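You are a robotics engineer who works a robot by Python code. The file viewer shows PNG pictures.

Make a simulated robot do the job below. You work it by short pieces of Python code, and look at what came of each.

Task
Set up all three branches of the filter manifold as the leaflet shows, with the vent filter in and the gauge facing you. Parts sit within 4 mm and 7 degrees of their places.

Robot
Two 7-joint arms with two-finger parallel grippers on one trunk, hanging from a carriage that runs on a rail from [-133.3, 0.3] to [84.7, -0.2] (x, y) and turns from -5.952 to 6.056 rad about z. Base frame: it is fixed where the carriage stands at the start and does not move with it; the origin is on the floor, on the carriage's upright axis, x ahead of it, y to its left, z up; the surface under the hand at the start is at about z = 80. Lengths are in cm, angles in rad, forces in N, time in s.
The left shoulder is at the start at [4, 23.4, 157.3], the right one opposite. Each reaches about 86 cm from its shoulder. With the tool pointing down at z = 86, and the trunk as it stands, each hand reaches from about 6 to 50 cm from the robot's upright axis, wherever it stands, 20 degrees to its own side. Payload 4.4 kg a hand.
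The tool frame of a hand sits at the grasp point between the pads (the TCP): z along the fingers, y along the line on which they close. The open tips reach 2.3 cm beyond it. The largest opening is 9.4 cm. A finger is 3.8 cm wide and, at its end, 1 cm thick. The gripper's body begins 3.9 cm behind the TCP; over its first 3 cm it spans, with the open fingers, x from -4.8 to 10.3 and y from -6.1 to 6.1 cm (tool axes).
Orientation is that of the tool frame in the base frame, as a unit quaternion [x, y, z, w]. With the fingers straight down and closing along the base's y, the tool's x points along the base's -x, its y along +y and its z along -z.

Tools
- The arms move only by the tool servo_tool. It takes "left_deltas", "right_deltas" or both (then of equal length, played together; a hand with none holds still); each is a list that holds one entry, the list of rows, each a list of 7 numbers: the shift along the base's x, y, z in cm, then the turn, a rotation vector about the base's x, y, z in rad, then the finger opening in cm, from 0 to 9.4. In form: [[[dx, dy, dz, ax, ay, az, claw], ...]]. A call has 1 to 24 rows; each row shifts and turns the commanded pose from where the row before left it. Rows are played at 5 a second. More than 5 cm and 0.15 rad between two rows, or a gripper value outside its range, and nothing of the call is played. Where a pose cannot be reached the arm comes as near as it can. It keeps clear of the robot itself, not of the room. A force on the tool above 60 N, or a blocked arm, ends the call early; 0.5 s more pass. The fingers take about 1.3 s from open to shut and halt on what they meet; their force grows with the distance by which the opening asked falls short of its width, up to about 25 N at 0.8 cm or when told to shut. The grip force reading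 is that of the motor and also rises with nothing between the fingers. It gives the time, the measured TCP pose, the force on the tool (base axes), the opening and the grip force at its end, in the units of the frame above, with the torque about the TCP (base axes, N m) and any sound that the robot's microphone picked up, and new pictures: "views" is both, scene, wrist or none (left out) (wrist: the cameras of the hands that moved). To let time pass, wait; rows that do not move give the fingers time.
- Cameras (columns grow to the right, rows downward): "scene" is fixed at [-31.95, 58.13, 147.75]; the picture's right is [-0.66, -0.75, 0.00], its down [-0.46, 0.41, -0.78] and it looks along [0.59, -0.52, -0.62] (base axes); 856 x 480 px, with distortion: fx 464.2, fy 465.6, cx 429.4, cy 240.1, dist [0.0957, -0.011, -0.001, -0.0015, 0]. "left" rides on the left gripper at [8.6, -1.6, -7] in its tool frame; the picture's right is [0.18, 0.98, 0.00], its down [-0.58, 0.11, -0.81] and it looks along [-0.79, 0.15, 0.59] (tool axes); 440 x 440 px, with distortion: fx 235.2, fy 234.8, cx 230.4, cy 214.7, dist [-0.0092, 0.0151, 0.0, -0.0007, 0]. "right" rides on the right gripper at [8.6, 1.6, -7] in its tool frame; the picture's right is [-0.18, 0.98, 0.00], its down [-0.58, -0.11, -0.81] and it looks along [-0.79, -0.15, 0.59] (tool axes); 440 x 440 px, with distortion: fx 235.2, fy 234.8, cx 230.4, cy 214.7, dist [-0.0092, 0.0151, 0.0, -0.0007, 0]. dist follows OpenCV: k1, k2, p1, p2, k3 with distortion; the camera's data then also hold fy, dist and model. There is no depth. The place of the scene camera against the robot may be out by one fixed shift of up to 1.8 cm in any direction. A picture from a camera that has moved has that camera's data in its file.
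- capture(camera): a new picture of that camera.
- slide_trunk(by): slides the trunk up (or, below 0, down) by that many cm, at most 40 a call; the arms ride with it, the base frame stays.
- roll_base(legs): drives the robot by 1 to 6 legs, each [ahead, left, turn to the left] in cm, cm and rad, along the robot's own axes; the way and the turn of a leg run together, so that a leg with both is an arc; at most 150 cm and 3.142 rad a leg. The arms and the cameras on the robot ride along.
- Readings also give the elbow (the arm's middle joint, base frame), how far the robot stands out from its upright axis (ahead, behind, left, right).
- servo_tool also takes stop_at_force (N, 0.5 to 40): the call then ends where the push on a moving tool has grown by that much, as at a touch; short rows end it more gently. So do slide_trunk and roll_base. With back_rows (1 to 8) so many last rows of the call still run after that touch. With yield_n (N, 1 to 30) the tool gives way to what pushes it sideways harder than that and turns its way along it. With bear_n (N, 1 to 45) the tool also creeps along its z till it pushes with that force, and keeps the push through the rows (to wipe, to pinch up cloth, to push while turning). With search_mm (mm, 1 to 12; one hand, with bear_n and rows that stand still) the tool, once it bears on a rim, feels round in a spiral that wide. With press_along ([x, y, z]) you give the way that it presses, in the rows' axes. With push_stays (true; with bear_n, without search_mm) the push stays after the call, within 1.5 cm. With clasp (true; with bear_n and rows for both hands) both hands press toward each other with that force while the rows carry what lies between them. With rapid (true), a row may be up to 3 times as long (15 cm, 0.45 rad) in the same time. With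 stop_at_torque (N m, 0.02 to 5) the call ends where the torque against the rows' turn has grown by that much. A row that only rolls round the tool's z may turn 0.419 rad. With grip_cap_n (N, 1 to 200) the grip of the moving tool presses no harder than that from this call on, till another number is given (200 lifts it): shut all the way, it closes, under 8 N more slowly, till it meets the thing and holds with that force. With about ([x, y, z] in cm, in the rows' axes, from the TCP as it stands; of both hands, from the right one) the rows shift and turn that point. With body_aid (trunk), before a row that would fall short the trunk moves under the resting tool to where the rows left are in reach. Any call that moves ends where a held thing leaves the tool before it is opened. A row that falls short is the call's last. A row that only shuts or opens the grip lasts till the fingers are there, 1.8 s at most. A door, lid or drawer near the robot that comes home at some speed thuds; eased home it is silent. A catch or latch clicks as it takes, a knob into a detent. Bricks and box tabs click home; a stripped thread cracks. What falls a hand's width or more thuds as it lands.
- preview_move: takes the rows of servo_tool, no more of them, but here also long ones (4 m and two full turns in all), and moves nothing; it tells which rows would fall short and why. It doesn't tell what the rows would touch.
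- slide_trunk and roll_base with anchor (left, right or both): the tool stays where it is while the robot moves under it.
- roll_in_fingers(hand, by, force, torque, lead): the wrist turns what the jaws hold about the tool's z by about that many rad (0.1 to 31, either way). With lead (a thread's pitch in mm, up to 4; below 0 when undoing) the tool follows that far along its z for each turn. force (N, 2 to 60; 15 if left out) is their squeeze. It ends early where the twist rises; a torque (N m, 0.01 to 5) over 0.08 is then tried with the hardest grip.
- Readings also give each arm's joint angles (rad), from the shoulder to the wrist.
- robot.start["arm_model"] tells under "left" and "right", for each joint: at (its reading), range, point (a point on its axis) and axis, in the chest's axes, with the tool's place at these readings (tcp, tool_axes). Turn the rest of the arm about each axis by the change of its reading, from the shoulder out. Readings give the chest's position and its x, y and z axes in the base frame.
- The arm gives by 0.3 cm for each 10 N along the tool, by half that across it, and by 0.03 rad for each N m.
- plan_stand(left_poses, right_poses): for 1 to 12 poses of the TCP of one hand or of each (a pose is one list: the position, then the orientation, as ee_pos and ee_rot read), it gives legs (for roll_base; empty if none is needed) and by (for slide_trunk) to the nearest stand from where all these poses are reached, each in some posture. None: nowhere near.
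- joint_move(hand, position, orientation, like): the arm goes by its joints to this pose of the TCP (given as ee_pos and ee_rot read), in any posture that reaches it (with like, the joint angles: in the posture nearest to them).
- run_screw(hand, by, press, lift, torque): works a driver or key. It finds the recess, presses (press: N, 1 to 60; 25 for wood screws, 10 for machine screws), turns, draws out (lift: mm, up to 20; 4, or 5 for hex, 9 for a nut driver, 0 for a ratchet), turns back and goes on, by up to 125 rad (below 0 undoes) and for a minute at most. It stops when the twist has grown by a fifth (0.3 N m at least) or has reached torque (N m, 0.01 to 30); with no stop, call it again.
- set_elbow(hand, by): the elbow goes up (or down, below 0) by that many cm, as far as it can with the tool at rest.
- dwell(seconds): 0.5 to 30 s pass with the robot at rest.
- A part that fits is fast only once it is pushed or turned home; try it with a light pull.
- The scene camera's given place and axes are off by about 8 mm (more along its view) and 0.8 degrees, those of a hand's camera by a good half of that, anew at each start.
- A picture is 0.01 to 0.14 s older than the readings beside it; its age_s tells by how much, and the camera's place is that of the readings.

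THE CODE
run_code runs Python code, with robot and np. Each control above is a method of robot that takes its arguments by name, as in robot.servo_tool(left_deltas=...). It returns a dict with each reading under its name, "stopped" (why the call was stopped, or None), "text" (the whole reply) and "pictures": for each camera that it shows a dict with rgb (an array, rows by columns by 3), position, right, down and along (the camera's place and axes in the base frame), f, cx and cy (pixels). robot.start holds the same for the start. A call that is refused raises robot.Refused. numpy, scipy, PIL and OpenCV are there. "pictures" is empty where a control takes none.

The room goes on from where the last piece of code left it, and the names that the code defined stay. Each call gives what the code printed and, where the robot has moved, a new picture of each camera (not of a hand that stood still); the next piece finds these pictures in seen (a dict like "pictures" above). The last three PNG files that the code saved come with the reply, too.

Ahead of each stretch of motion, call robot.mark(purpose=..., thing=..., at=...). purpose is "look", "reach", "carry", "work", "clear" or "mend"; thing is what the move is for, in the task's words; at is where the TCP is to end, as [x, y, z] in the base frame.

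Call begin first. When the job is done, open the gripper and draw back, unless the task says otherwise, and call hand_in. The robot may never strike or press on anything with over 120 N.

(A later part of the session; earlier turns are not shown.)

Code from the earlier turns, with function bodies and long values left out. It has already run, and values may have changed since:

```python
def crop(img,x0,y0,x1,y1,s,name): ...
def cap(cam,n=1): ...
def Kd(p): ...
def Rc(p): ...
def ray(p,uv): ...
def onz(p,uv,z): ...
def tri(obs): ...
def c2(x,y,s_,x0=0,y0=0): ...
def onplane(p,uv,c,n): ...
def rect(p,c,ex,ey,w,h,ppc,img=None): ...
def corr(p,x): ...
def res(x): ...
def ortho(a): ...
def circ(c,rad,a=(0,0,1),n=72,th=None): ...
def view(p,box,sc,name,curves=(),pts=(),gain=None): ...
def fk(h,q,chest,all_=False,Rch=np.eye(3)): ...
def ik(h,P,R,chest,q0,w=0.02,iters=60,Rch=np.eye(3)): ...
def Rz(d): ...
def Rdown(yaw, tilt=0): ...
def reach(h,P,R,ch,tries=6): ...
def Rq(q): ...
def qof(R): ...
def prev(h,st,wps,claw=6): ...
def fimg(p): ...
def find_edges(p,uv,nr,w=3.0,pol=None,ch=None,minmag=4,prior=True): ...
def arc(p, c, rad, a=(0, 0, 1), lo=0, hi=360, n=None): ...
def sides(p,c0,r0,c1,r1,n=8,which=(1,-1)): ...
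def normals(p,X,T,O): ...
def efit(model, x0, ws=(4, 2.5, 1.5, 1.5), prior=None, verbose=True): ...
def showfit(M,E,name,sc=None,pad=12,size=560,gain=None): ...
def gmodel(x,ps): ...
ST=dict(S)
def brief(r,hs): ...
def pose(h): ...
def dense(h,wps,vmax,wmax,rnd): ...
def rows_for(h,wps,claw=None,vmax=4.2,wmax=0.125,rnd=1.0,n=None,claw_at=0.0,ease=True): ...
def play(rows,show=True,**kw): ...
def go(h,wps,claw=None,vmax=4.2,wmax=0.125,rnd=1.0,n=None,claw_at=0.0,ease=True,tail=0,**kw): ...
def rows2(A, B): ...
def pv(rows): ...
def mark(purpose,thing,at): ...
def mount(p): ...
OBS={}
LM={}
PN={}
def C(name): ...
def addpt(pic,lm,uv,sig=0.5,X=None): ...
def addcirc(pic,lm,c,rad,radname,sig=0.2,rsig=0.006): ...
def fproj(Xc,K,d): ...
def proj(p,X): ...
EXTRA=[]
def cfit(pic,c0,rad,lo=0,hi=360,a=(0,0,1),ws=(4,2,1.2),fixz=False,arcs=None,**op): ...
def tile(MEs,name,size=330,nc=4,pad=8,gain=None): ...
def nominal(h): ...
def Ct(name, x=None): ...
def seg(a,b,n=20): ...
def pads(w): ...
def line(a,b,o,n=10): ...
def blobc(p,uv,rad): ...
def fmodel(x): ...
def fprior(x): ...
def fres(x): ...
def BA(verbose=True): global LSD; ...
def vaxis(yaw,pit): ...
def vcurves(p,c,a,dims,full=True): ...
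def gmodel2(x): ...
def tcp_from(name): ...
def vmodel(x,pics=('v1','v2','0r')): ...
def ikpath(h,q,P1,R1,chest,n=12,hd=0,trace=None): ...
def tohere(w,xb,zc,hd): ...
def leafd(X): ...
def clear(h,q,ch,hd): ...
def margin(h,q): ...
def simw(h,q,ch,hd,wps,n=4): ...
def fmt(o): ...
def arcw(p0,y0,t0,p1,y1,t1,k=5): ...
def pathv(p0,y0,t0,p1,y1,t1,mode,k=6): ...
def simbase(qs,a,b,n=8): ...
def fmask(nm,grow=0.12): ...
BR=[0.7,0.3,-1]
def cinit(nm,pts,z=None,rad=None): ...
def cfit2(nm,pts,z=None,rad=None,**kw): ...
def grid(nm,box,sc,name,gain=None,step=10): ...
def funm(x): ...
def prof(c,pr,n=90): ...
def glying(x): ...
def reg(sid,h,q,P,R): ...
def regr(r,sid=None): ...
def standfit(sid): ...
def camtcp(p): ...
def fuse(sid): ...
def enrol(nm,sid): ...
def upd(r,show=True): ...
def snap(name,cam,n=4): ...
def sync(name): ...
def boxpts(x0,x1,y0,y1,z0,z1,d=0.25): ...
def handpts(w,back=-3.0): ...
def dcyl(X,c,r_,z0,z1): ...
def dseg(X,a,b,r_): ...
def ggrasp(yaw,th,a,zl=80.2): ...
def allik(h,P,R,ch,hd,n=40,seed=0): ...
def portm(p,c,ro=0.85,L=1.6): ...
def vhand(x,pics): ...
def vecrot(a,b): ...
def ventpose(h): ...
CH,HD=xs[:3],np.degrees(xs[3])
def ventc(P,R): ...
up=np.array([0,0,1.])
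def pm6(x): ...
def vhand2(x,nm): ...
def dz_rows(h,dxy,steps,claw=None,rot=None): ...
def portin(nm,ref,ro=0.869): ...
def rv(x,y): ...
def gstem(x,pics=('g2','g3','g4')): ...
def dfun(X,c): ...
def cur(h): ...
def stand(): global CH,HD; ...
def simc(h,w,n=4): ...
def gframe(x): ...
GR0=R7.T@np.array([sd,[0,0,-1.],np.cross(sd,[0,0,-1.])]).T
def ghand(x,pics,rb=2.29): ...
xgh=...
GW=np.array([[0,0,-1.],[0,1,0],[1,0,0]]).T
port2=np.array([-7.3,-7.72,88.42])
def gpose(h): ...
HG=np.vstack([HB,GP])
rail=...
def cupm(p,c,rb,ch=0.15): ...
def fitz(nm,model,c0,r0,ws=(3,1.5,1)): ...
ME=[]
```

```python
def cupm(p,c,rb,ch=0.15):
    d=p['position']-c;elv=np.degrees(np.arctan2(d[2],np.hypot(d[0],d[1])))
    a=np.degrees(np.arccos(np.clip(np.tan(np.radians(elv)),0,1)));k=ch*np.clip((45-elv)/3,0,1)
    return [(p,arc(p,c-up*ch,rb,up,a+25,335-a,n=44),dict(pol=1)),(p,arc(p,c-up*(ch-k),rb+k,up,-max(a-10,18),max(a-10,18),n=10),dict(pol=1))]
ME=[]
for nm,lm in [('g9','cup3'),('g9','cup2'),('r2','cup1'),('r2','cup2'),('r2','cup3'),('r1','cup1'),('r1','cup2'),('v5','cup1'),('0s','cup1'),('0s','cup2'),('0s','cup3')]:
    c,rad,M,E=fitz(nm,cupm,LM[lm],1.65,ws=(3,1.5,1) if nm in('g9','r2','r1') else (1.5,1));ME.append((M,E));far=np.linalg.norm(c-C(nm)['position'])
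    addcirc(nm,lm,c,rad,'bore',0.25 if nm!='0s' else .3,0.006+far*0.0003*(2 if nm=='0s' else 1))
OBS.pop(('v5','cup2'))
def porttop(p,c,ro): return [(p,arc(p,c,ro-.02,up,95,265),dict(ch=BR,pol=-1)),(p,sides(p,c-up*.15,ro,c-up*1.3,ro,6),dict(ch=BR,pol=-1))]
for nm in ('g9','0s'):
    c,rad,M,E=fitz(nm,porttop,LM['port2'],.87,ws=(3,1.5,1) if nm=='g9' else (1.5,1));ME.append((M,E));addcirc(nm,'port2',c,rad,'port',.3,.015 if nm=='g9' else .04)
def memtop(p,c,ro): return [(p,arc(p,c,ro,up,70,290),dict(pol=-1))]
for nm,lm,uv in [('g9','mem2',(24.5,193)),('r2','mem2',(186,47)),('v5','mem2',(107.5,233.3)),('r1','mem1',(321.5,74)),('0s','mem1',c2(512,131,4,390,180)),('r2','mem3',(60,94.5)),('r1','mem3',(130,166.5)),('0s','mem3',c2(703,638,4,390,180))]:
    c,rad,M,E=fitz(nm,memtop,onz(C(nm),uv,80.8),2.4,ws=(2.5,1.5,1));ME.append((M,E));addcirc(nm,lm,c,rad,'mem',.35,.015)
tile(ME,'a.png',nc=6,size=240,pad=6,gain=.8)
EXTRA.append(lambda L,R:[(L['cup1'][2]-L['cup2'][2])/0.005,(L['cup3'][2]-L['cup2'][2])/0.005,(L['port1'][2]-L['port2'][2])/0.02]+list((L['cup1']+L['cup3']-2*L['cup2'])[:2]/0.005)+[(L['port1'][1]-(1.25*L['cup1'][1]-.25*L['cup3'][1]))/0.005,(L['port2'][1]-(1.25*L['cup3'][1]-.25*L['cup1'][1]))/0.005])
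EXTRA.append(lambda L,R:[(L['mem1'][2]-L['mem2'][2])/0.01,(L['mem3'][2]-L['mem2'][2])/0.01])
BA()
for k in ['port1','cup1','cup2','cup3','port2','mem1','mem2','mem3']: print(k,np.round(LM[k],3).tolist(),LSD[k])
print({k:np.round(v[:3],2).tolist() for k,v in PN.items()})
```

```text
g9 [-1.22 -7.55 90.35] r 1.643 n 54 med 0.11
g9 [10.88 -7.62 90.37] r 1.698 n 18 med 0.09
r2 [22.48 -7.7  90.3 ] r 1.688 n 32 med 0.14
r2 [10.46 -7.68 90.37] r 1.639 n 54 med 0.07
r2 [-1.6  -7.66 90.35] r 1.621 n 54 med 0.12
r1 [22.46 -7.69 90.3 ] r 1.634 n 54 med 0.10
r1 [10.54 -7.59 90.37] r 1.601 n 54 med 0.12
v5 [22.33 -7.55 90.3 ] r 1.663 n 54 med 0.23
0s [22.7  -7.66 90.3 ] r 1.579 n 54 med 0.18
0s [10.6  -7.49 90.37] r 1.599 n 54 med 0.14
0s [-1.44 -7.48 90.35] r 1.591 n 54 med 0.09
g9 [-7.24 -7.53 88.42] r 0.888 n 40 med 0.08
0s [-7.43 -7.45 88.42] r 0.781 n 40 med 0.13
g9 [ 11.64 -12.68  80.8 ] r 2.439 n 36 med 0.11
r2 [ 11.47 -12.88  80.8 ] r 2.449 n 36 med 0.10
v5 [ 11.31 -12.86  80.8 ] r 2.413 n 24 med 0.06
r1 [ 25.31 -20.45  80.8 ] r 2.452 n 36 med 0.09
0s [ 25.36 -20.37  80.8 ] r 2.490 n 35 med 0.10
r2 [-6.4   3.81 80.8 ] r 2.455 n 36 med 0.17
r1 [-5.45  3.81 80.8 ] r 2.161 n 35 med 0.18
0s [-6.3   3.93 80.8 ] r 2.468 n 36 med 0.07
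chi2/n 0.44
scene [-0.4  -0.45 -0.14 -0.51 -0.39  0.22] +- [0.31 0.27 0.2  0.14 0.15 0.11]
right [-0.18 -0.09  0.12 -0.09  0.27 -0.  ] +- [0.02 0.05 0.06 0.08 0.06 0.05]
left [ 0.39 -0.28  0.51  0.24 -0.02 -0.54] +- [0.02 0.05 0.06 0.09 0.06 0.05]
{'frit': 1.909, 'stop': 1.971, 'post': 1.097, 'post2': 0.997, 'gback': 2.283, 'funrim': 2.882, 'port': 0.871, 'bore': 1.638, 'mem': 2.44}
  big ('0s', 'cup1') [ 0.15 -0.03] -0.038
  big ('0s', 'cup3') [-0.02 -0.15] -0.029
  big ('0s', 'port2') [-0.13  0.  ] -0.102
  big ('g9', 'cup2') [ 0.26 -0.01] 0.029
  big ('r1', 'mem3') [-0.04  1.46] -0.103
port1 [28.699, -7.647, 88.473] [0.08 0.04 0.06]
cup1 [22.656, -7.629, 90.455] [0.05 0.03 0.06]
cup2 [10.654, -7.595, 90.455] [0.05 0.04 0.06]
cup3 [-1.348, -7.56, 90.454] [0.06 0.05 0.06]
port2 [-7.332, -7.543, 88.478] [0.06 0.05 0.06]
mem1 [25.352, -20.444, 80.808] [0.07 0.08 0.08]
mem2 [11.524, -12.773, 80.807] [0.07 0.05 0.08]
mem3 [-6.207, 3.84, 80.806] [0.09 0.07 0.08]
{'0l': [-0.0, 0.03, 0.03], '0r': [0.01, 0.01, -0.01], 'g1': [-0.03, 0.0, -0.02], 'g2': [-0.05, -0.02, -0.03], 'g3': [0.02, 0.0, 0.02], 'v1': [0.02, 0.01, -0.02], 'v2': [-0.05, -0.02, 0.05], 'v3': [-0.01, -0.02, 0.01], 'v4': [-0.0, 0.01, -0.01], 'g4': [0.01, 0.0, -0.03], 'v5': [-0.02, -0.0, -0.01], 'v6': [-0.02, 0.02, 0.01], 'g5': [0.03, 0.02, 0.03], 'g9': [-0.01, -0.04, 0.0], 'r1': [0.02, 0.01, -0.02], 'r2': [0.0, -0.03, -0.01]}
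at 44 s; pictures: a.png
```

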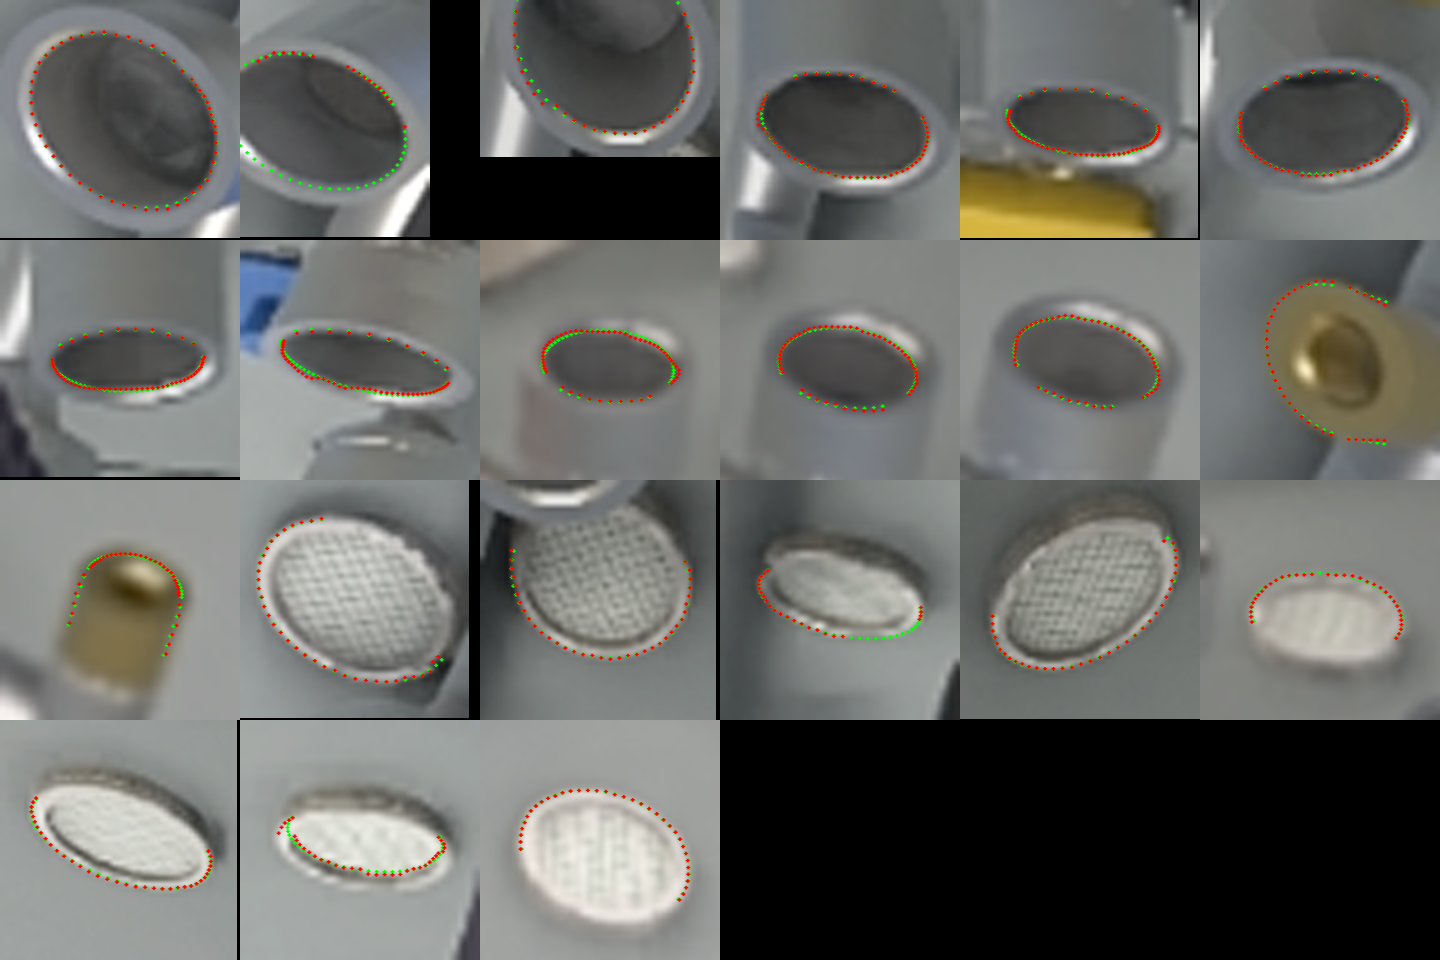

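```python
OBS.pop(('r1','mem3'))
for k in list(OBS):
    if k[0]=='0s' and k[1] in('cup1','cup2','cup3','port2') or k==('g9','cup2'):
        for f in ('rad','rho','rsig'): OBS[k].pop(f)
EXTRA.append(lambda L,R:[(L['port1'][0]-L['cup1'][0]-6)/0.005,(L['cup1'][0]-L['cup2'][0]-12)/0.005,(L['cup3'][0]-L['port2'][0]-6)/0.005])
BA(False);port2=LM['port2'].copy();print(port2)
xgh,M,E=efit(lambda x:ghand(x,['g8','g9']),xgh,ws=(2,1.2,1),prior=lambda x:list(np.cross(gframe(x)[:,1],GR0[:,1])/0.004))
GC=xgh[:3];GR=gframe(xgh);GT=GC+GR[:,0]*5.37;Rgi=GW@GR.T
stand();ql=np.array(ST['left_joint angles']);qe,e,er,el=ik('left',gpose(3.5),Rgi,CH,[-0.2,-0.12,-0.03,1.58,2.08,1.82,-0.15],Rch=Rz(HD));print(qe,e,el)
o=[]
for f in np.linspace(0,1,21):
    P,R=fk('left',ql+(qe-ql)*f,CH,Rch=Rz(HD));X=P+HG@R.T;o.append(round(X[:,2].min(),1))
print(o)
mark('carry','gauge',gpose(-1.7))
try:
    r_=upd(robot.joint_move(hand='left',position=[float(v) for v in gpose(3.5)],orientation=[float(v) for v in qof(Rgi)],like=[float(v) for v in qe]),False);brief(r_,['left'])
    snap('g10','left');snap('s8','scene',8)
except robot.Refused as ex: print('refused',ex)
```

```text
[-7.33 -7.55 88.47]
fit [-0.904, 0.006, 2.012, 0.003, 0.001, -0.003] | n,med px [(36, 0.08), (15, 0.17), (4, 0.32), (27, 0.07), (15, 0.15), (4, 0.12)]
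[-0.19 -0.13 -0.03  1.53  2.09  1.8  -0.11] 6.369552325208862e-05 [-29.37   8.4  117.17]
[np.float64(99.0), np.float64(98.7), np.float64(98.5), np.float64(98.4), np.float64(98.5), np.float64(98.7), np.float64(99.1), np.float64(99.4), np.float64(99.5), np.float64(99.3), np.float64(98.9), np.float64(98.5), np.float64(97.9), np.float64(97.3), np.float64(96.7), np.float64(95.9), np.float64(94.6), np.float64(93.4), np.float64(92.5), np.float64(92.0), np.float64(92.0)]
refused it found no way there; nothing moved
at 44 s; pictures: scene
```

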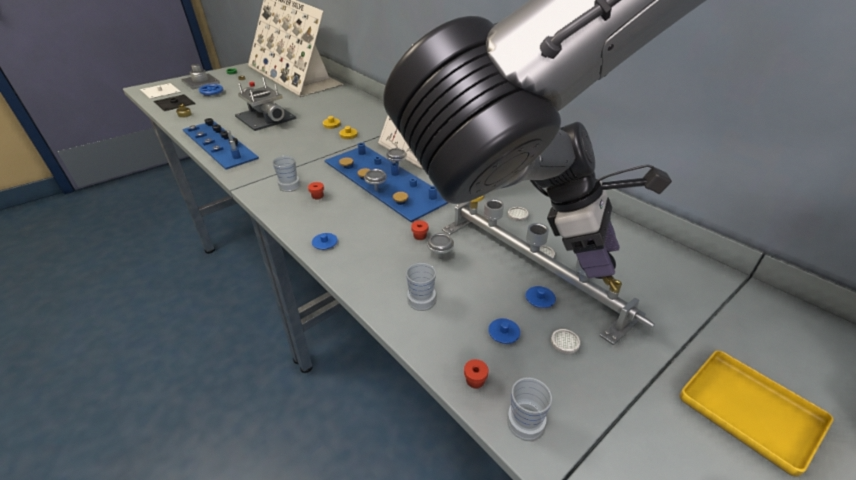

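```python
def jl(h,q0,q1,k): return [fk(h,q0+(q1-q0)*f,CH,Rch=Rz(HD)) for f in np.linspace(0,1,k+1)[1:]]
cur('left')
for nm_,q0 in (('flip',[-0.2,-0.12,-0.03,1.58,2.08,1.82,-0.15]),('front',[0.97,0.46,-2.27,1.6,1.2,-1.7,-1.74])):
    qe,e,er,el=ik('left',gpose(4),Rgi,CH,q0,Rch=Rz(HD));w=jl('left',ql,qe,14)+[(gpose(-1.7),Rgi)]
    print(nm_,qe,fmt(simw('left',ql,CH,HD,w,4)));print('   ',prev('left',ST,w,0))
print(prev('left',ST,[(gpose(4),Rgi),(gpose(-1.7),Rgi)],0))
```

```text
flip [-0.2  -0.13 -0.03  1.54  2.09  1.81 -0.12] q [-0.11 -0.32  0.3   1.3   1.84  1.49 -0.06] err 2.1 wall 14.3 (14.3) leaf 31.7 marg 0.02 j2 el [-33.   3. 118.]
    left hand would fall short: row 12 (row 12: the arm would meet the robot's body; short by 2.3 cm and 0.175 rad; another posture of the arm reaches the last pose; with body_aid the robot looks for a place from which the rows are in reach)
front [ 0.96  0.45 -2.28  1.54  1.19 -1.68 -1.77] q [ 0.58  0.48 -1.77  1.3   0.76 -1.85 -2.03] err 0.0 wall 14.4 (14.4) leaf 40.4 marg 0.02 j6 el [ -2.  -3. 125.]
    every row is in reach
left hand would fall short: row 2 (row 2: the arm would meet the robot's body; short by 4.6 cm and 0.0 rad; another posture of the arm reaches the last pose; with body_aid the robot looks for a place from which the rows are in reach)
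at 44 s; pictures: scene
```

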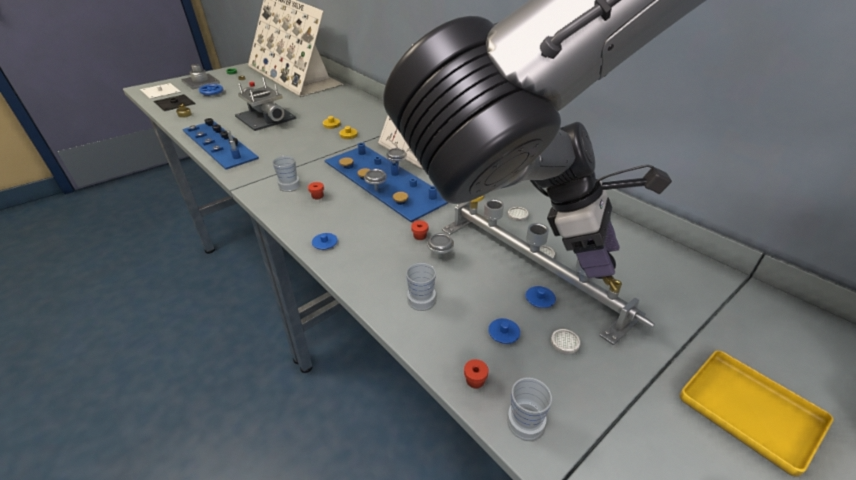

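```python
def lowz(w): return [round(float((P+HG@R.T)[:,2].min()),1) for P,R in w]
qe,e,er,el=ik('left',gpose(4),Rgi,CH,[-0.2,-0.12,-0.03,1.58,2.08,1.82,-0.15],Rch=Rz(HD));base=jl('left',ql,qe,14);CAND={}
for dx,dy,dz in [(0,0,0),(4,0,0),(0,4,0),(4,4,0),(0,-3,0),(0,0,-3),(4,4,-3),(8,4,0),(-4,4,0),(-4,0,-2)]:
    w=[(P+np.array([dx,dy,dz])*np.sin(np.pi*((i+1)/14)**1.5),R) for i,(P,R) in enumerate(base)]
    rw={'left':rows_for('left',w,rnd=.5)};t=prev('left',ST,w+[(gpose(-1.7),Rgi)],0);CAND[(dx,dy,dz)]=w
    print((dx,dy,dz),len(rw['left']),min(lowz(w)),fmt(simw('left',ql,CH,HD,w,5)),'|',t[:110])
```

```text
(0, 0, 0) 29 92.5 q [-0.17 -0.38  0.27  1.54  1.82  1.54 -0.23] err 2.6 wall 14.3 (14.3) leaf 31.6 marg 0.02 j2 el [-36.   4. 119.] | left hand would fall short: row 12 (row 12: the arm would meet the robot's body; short by 2.3 cm and 0.175 rad
(4, 0, 0) 29 92.5 q [-0.17 -0.37  0.27  1.54  1.82  1.55 -0.22] err 0.0 wall 14.3 (14.3) leaf 29.3 marg 0.02 j2 el [-36.   4. 119.] | left hand would fall short: row 11 (row 11: the arm would meet the robot's body; short by 1.5 cm and 0.122 rad
(0, 4, 0) 29 92.5 q [-0.17 -0.38  0.28  1.54  1.81  1.54 -0.23] err 2.9 wall 14.3 (14.3) leaf 33.3 marg 0.02 j2 el [-36.   4. 119.] | every row is in reach
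(4, 4, 0) 29 92.5 q [-0.17 -0.38  0.27  1.54  1.82  1.54 -0.22] err 2.3 wall 14.3 (14.3) leaf 30.4 marg 0.02 j5 el [-36.   4. 119.] | every row is in reach
(0, -3, 0) 29 92.5 q [-0.17 -0.38  0.27  1.54  1.82  1.54 -0.23] err 0.0 wall 14.3 (14.3) leaf 31.8 marg 0.02 j2 el [-36.   4. 119.] | left hand would fall short: row 11 (row 11: the arm would meet the robot's body; short by 1.9 cm and 0.175 rad
(0, 0, -3) 29 91.7 q [ 1.01 -0.38  2.55  1.27  2.82 -0.7  -2.42] err 8.9 wall 8.6 (8.6) leaf 27.6 marg 0.02 j2 el [-22. -24. 133.] | left hand would fall short: row 13 (row 13: the arm would meet the robot's body; short by 3.6 cm and 0.244 rad
(4, 4, -3) 29 91.7 q [ 1.01 -0.38  2.55  1.26  2.82 -0.71 -2.43] err 7.0 wall 8.6 (8.7) leaf 27.5 marg 0.02 j3 el [-21. -24. 133.] | every row is in reach
(8, 4, 0) 29 92.5 q [-0.17 -0.37  0.27  1.54  1.82  1.55 -0.22] err 0.0 wall 14.3 (14.3) leaf 27.6 marg 0.02 j2 el [-36.   4. 119.] | every row is in reach
(-4, 4, 0) 29 92.5 q [-0.17 -0.38  0.27  1.54  1.82  1.54 -0.23] err 2.9 wall 14.3 (14.3) leaf 36.3 marg 0.02 j2 el [-36.   4. 119.] | left hand would fall short: row 9 (row 9: the arm would meet the robot's body; short by 1.2 cm and 0.175 rad; 
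(-4, 0, -2) 29 92.0 q [-0.17 -0.37  0.26  1.54  1.82  1.55 -0.22] err 5.6 wall 14.3 (14.3) leaf 32.6 marg 0.02 j2 el [-36.   4. 119.] | left hand would fall short: row 11 (row 11: the arm would meet the robot's body; short by 1.0 cm and 0.122 rad
at 44 s; pictures: scene
```

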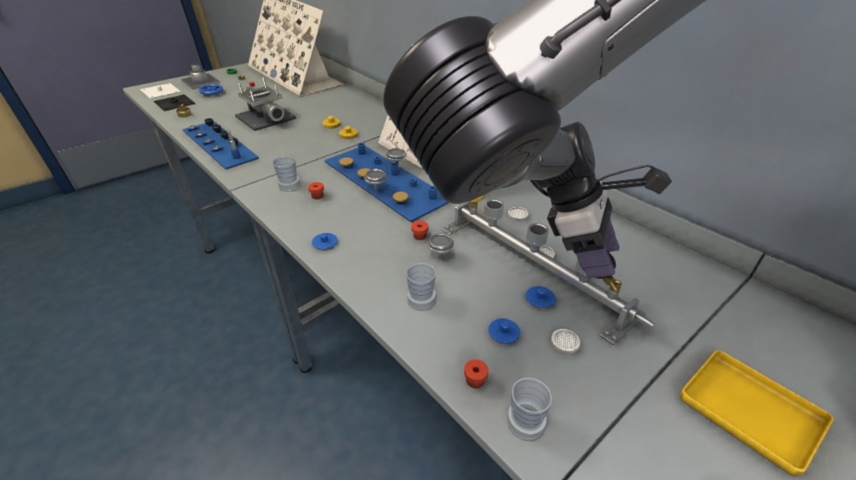

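```python
qe,e,er,el=ik('left',gpose(5),Rgi,CH,[0.9,0.46,-2.2,1.58,1.12,-1.72,-1.78],Rch=Rz(HD));print(qe,el)
ok=True
for f in np.linspace(0,1,15):
    P,R,pts,_=fk('left',ql+(qe-ql)*f,CH,True,Rz(HD));X=P+HG@R.T;i=X[:,2].argmin();xm=min(X[:,0].min(),pts[5][0]-6)
    print(np.round(P),'low',np.round(X[i],1),'xmin %.1f'%xm,'wrist',np.round(pts[5]),'elbow',np.round(pts[3]))
    ok&=(X[i,2]>90.5) and xm>-44
print(ok)
```

```text
[ 0.93  0.49 -2.2   1.58  1.14 -1.75 -1.78] [  2.41  -9.88 132.31]
[ -8.   4. 103.] low [-9.8  3.5 99. ] xmin -15.6 wrist [ -0.   8. 117.] elbow [ -9.  35. 134.]
[-12.   2. 101.] low [-14.5   2.   97.6] xmin -18.9 wrist [ -3.   4. 115.] elbow [ -9.  32. 131.]
[-16.  -1. 100.] low [-18.1   0.4  96.5] xmin -22.0 wrist [ -6.   1. 113.] elbow [ -8.  30. 128.]
[-20.  -3. 100.] low [-18.9  -0.5  95.5] xmin -24.9 wrist [ -9.  -3. 112.] elbow [ -8.  27. 126.]
[-23.  -4.  99.] low [-25.2  -0.5  94.8] xmin -28.2 wrist [-12.  -6. 111.] elbow [ -7.  23. 125.]
[-26.  -6.  99.] low [-27.  -2.  94.] xmin -30.9 wrist [-15.  -9. 110.] elbow [ -6.  20. 123.]
[-28.  -6.  99.] low [-28.4  -3.3  93.4] xmin -33.1 wrist [-18. -11. 110.] elbow [ -5.  16. 122.]
[-29.  -7.  99.] low [-29.1  -4.4  92.8] xmin -34.2 wrist [-20. -13. 110.] elbow [ -5.  13. 122.]
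[-30.  -6.  98.] low [-29.   -5.2  92.2] xmin -33.8 wrist [-22. -15. 110.] elbow [ -4.   9. 122.]
[-29.  -6.  98.] low [-28.1  -5.7  91.6] xmin -32.0 wrist [-23. -16. 110.] elbow [ -3.   6. 123.]
[-26.  -6.  97.] low [-26.2  -6.   91.1] xmin -29.9 wrist [-24. -17. 109.] elbow [ -2.   2. 124.]
[-23.  -7.  97.] low [-23.2  -6.2  90.8] xmin -29.3 wrist [-23. -18. 109.] elbow [ -1.  -1. 125.]
[-19.  -7.  97.] low [-19.   -6.5  90.9] xmin -28.2 wrist [-22. -19. 108.] elbow [  0.  -4. 127.]
[-14.  -8.  98.] low [-13.7  -6.9  91.7] xmin -26.1 wrist [-20. -19. 108.] elbow [  1.  -7. 130.]
[ -8. -10. 100.] low [-7.4 -7.6 93.5] xmin -23.0 wrist [-17. -20. 108.] elbow [  2. -10. 132.]
True
at 44 s; pictures: none, as the robot has not moved
```

```python
mark('carry','gauge',gpose(-1.7))
try:
    r_=upd(robot.joint_move(hand='left',position=[float(v) for v in gpose(5)],orientation=[float(v) for v in qof(Rgi)],like=[float(v) for v in qe]),False);brief(r_,['left'])
    snap('g10','left');snap('s8','scene',8)
except robot.Refused as ex: print('refused',ex)
```

```text
t 49.3 stopped=None
 left pos [-8.0, -9.61, 99.54] F [-0.2, 0.3, -0.5] T [-0.03, -0.01, -0.01] w 4.86 gf 24.5 q [0.92, 0.51, -2.17, 1.59, 1.12, -1.77, -1.78] el [2.0, -9.0, 132.0] chest [-46.08, 0.1, 154.2]
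at 49 s; pictures: scene, left
```

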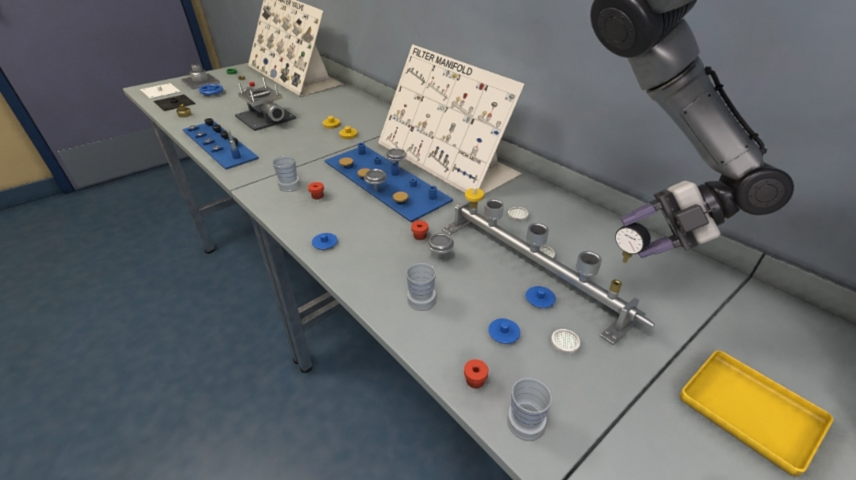

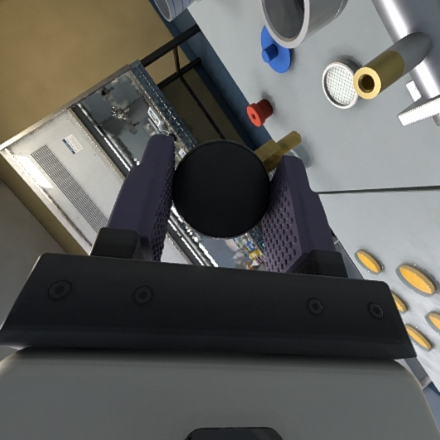

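```python
c,rad,M,E=fitz('g10',porttop,LM['port2'],.87);ME=[(M,E)];addcirc('g10','port2',c,rad,'port',.25,.012)
BA(False);port2=LM['port2'].copy();print(port2,PN['g10'][:3])
xgh2,M,E=efit(lambda x:ghand(x,['g10']),xgh,ws=(2,1.2,1),prior=lambda x:list((x-xgh)/np.r_[.03,.03,.03,.004,.004,.004]));ME.append((M,E));tile(ME,'a.png',size=500,gain=.7)
P,R=tcp_from('g10');print('tip-port',P+R@GT-port2,'stem',np.round(R@GR[:,0],3).tolist(),'face',np.round(R@GR[:,1],3).tolist())
def gaugec(P,R): return [np.vstack([circ(P+R@(GC+d*GR[:,0]),.37,R@GR[:,0],24) for d in(5.3,3.75)]),circ(P+R@(GC+1.08*GR[:,1]),2.28,R@GR[:,1])]
view(C('s8'),(600,215,660,300),12,'b.png',gaugec(P,R)+[circ(port2,.87,n=30)])
sync('g10');simc('left',[(gpose(.5),Rgi),(gpose(-1.7),Rgi)]);mark('carry','gauge',gpose(-1.7))
rw={'left':rows_for('left',[(gpose(.5),Rgi)],vmax=1.8)}
if pv(rw):
    play(rw);snap('g11','left');snap('s9','scene',10)
    c,rad,M,E=fitz('g11',porttop,LM['port2'],.87);P,R=tcp_from('g11');print('tip-port',P+R@GT-port2,P+R@GT-c)
    view(C('s9'),(590,235,650,305),14,'c.png',gaugec(P,R)+[circ(port2,.87,n=30)])
```

```text
g10 [-7.23 -7.37 88.47] r 0.871 n 40 med 0.24
[-7.3  -7.51 88.53] [ 0.04  0.01 -0.02]
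fit [-0.911, 0.012, 1.995, -0.006, 0.004, -0.003] | n,med px [(19, 0.07), (16, 0.16), (4, 0.11)]
tip-port [-0.05 -0.06  4.94] stem [0.002, -0.003, -1.0] face [-0.001, 1.0, -0.003]
left q [ 0.8   0.4  -2.18  1.3   1.09 -1.65 -1.88] err 0.0 wall 14.4 (14.4) leaf 40.4 marg 0.26 j6 el [ -1. -10. 128.]
preview: every row is in reach
t 50.4 stopped=None
 left pos [-7.8, -9.48, 94.92] F [0.1, -0.2, -1.3] T [-0.02, 0.0, 0.0] w 4.86 gf 25.1 q [0.84, 0.44, -2.18, 1.4, 1.09, -1.7, -1.85] el [0.0, -9.0, 129.0]
 left joints allow a turn about the tool's z of: [1.222, -5.061] chest [-46.08, 0.1, 154.21]
g11 [-7.26 -7.57 88.53] r 0.857 n 40 med 0.18
tip-port [0.14 0.03 0.46] [0.1  0.08 0.46]
at 50 s; pictures: scene, left, a.png, b.png, c.png
```

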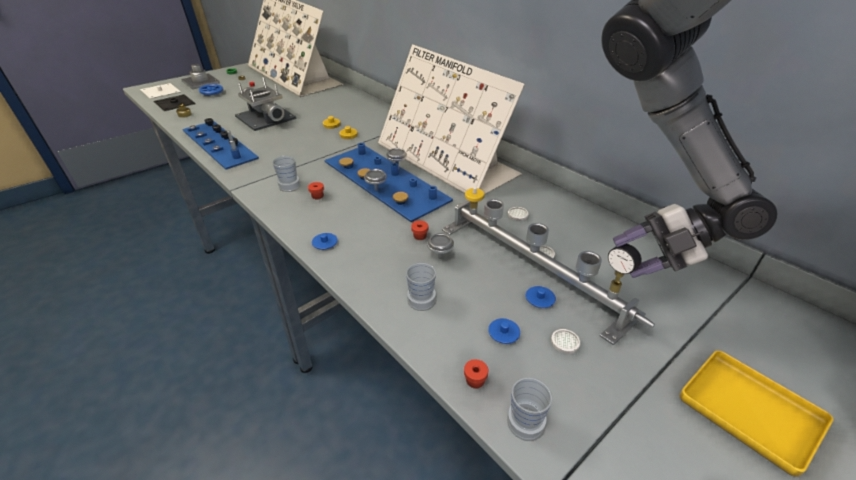

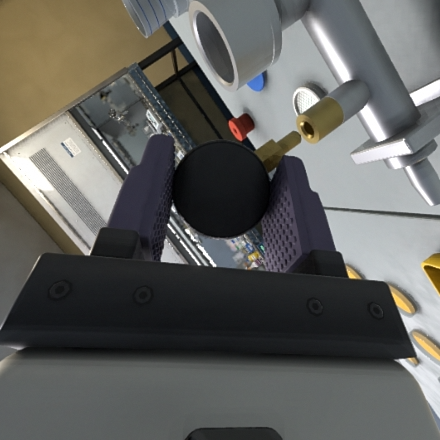

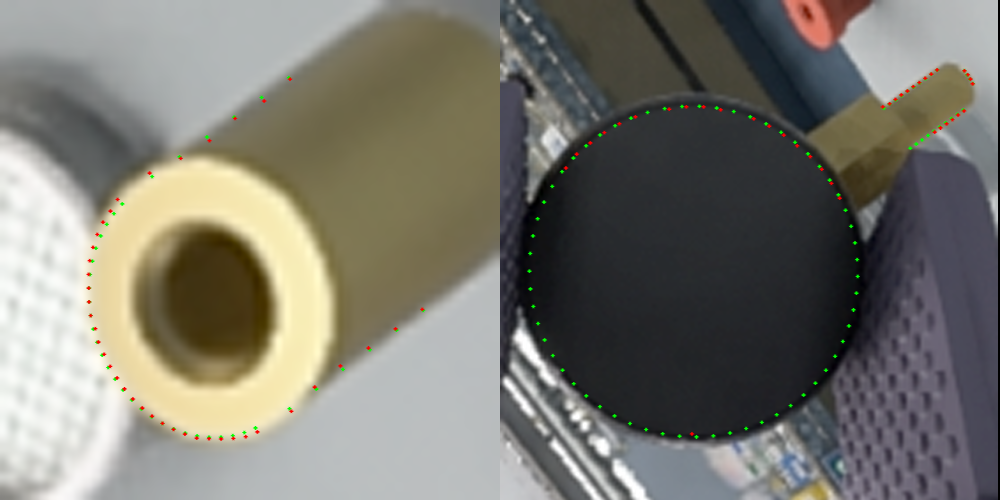

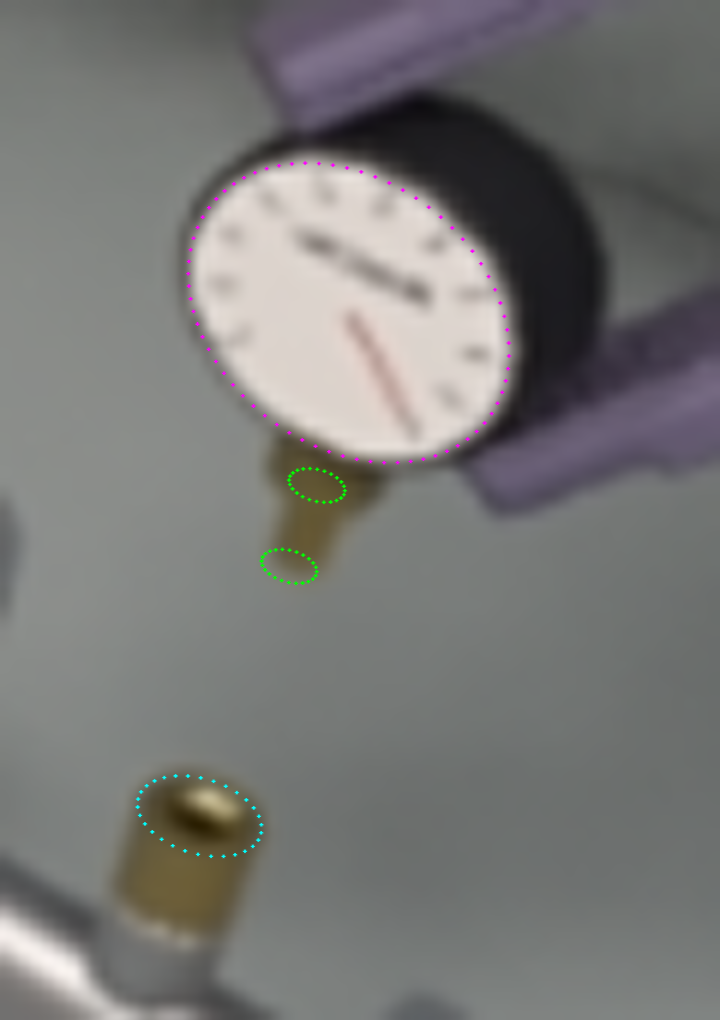

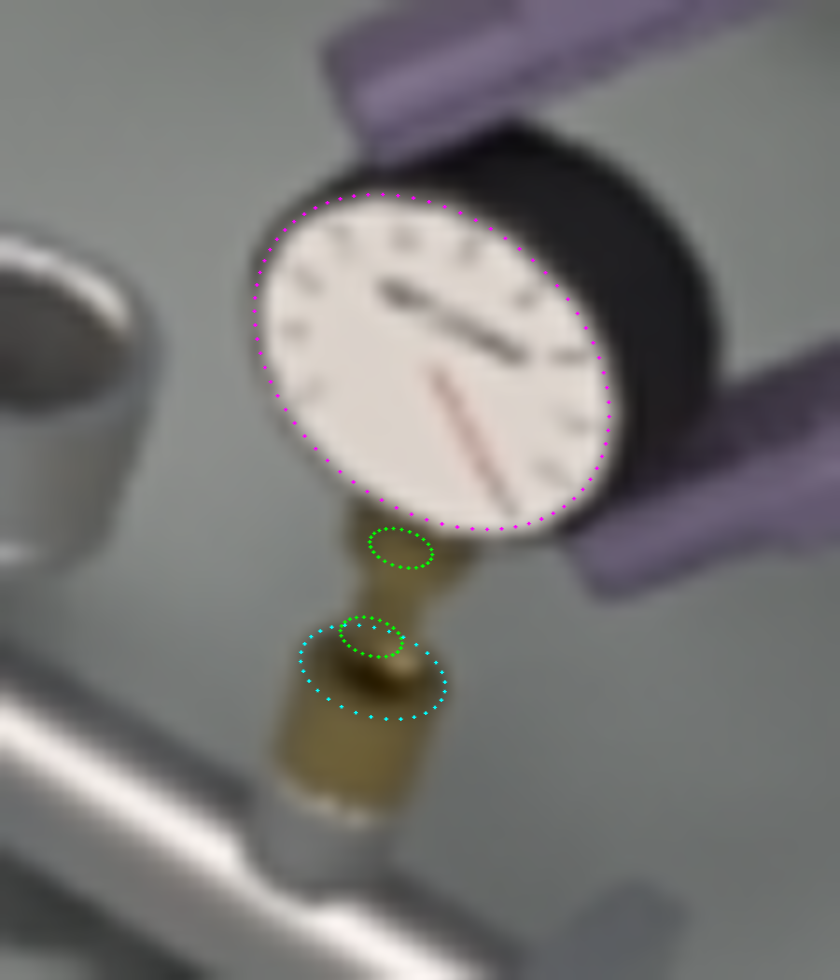

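```python
mark('work','gauge',gpose(-1.65))
play(dz_rows('left',(-0.09,-0.06),[.2,.15]),show=False)
r_=play({'left':[[0,0,0,0,0,0,0.0]]*3},bear_n=16,search_mm=2,press_along=[0,0,-1])
snap('g12','left');snap('s10','scene',8);P,R=tcp_from('g12');print('tip-port',P+R@GT-port2)
view(C('s10'),(585,240,650,310),14,'a.png',gaugec(P,R)+[circ(port2,.87,n=30)]);view(C('g12'),(160,80,360,250),5,'b.png',gaugec(P,R),gain=.7);
```

```text
t 55.5 stopped=stopped in row 3 (left hand): it sank and bears again, or is held from two sides; the commanded pose is now the measured one
 left pos [-7.96, -9.54, 92.86] F [3.3, 0.5, -1.4] T [0.03, -0.04, 0.03] w 4.86 gf 25.2 q [0.79, 0.4, -2.17, 1.29, 1.09, -1.67, -1.88] el [-2.0, -10.0, 128.0]
 left_mean force: [1.47, -0.07, 2.94]
 right_mean force: [0.11, 0.14, -0.09]
 left joints allow a turn about the tool's z of: [1.047, -5.236]
 the left tool went since the first touch: [0.03, 0.0, -0.11]
 heard: snap
 stopped in row 3 (left hand): it sank and bears again, or is held from two sides; the commanded pose is now the measured one chest [-46.04, 0.09, 154.18]
tip-port [ 0.07  0.01 -1.63]
at 55 s; pictures: scene, left, a.png, b.png
```

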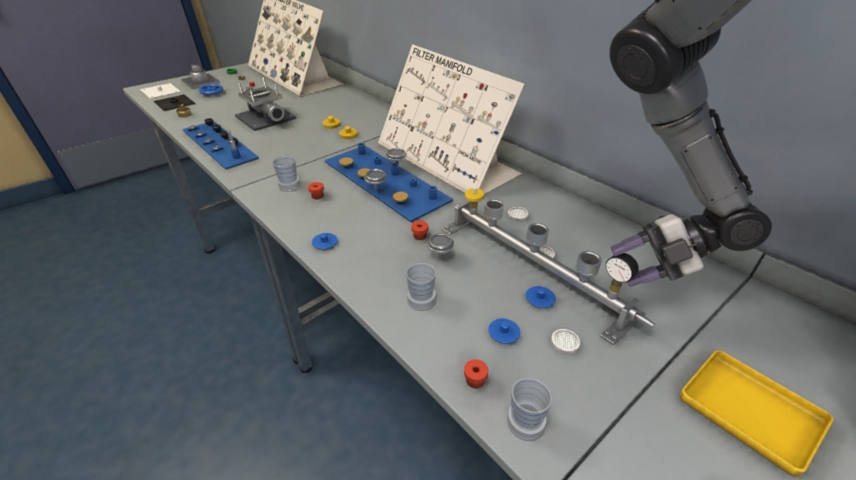

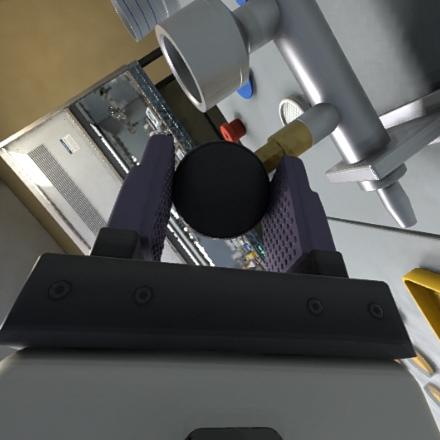

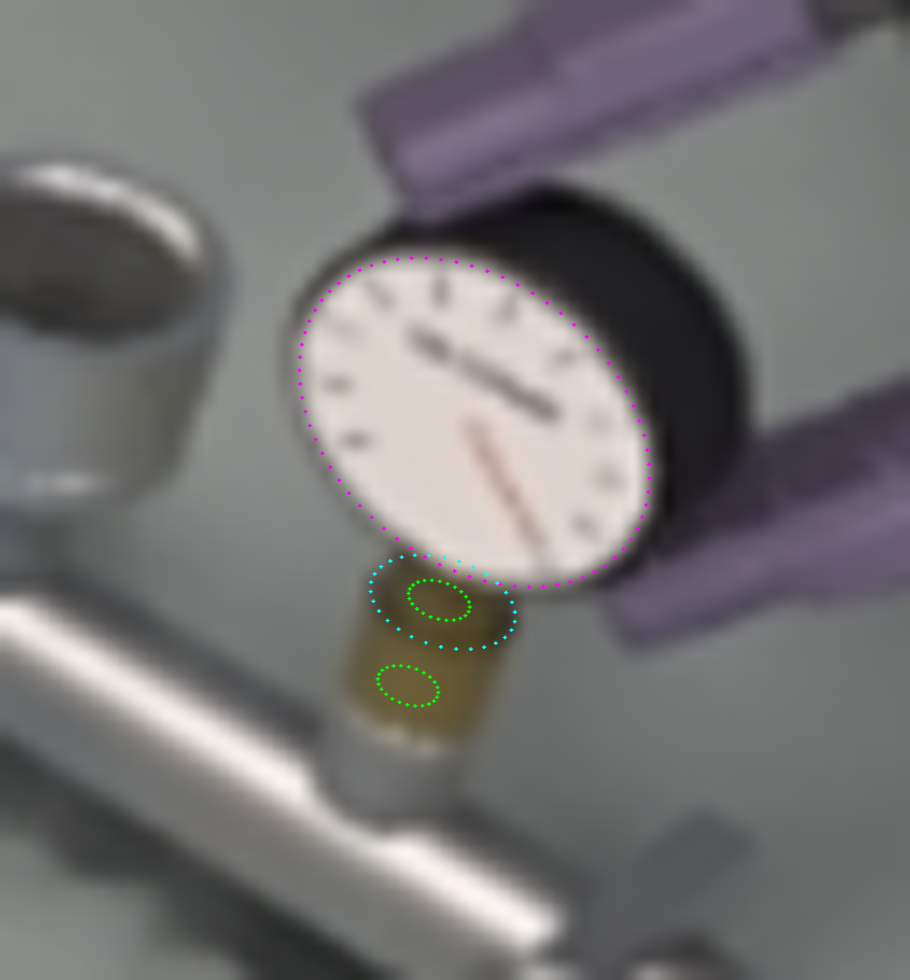

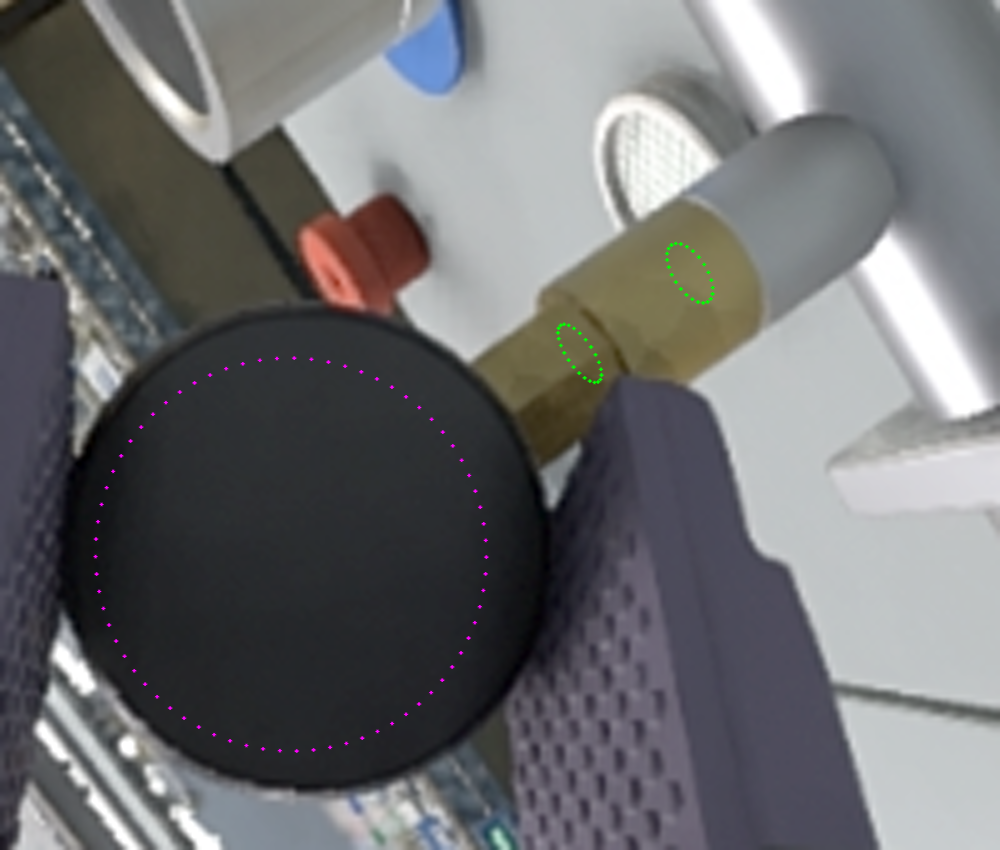

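```python
r_=play({'left':[[0,0,0.04,0,0,0,0.0]]*6},stop_at_force=3)
def edges(x0,x1,y0,y1,z0,z1,n=14):
    o=[]
    for a in(y0,y1):
        for b in(z0,z1): o.append(seg([x0,a,b],[x1,a,b],n))
    for a in(x0,x1):
        for b in(z0,z1): o.append(seg([a,y0,b],[a,y1,b],n))
        for b in(y0,y1): o.append(seg([a,b,z0],[a,b,z1],n))
    return np.vstack(o)
P,R=tcp_from('g12');cv=[edges(-2.8,2.8,-5.8,5.8,-9.3,-3.9),edges(-4.8,-2.8,-2.2,2.2,-9,-4.8),np.vstack([circ([0,0,-9.5],3.6),circ([0,0,-11],3.6)])]
view(C('s10'),(600,150,790,310),6.5,'a.png',[P+X@R.T for X in cv])
P,R=tcp_from('g9');cv.append(edges(7.7,11.2,-3.3,0.1,-9.7,-5.6))
view(C('s7'),(500,110,690,300),6,'b.png',[P+X@R.T for X in cv]);
```

```text
t 56.7 stopped=stopped in row 4 (left hand): the force on the tool changed by as much as was asked; the commanded pose now lies on the row's line, as far along as the tool got
 left pos [-7.96, -9.55, 92.86] F [2.3, 0.8, 1.1] T [-0.01, -0.01, 0.01] w 4.86 gf 24.5 q [0.79, 0.4, -2.17, 1.29, 1.09, -1.67, -1.88] el [-2.0, -10.0, 128.0]
 left joints allow a turn about the tool's z of: [1.047, -5.236]
 stopped in row 4 (left hand): the force on the tool changed by as much as was asked; the commanded pose now lies on the row's line, as far along as the tool got chest [-46.06, 0.11, 154.21]
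at 57 s; pictures: scene, a.png, b.png
```

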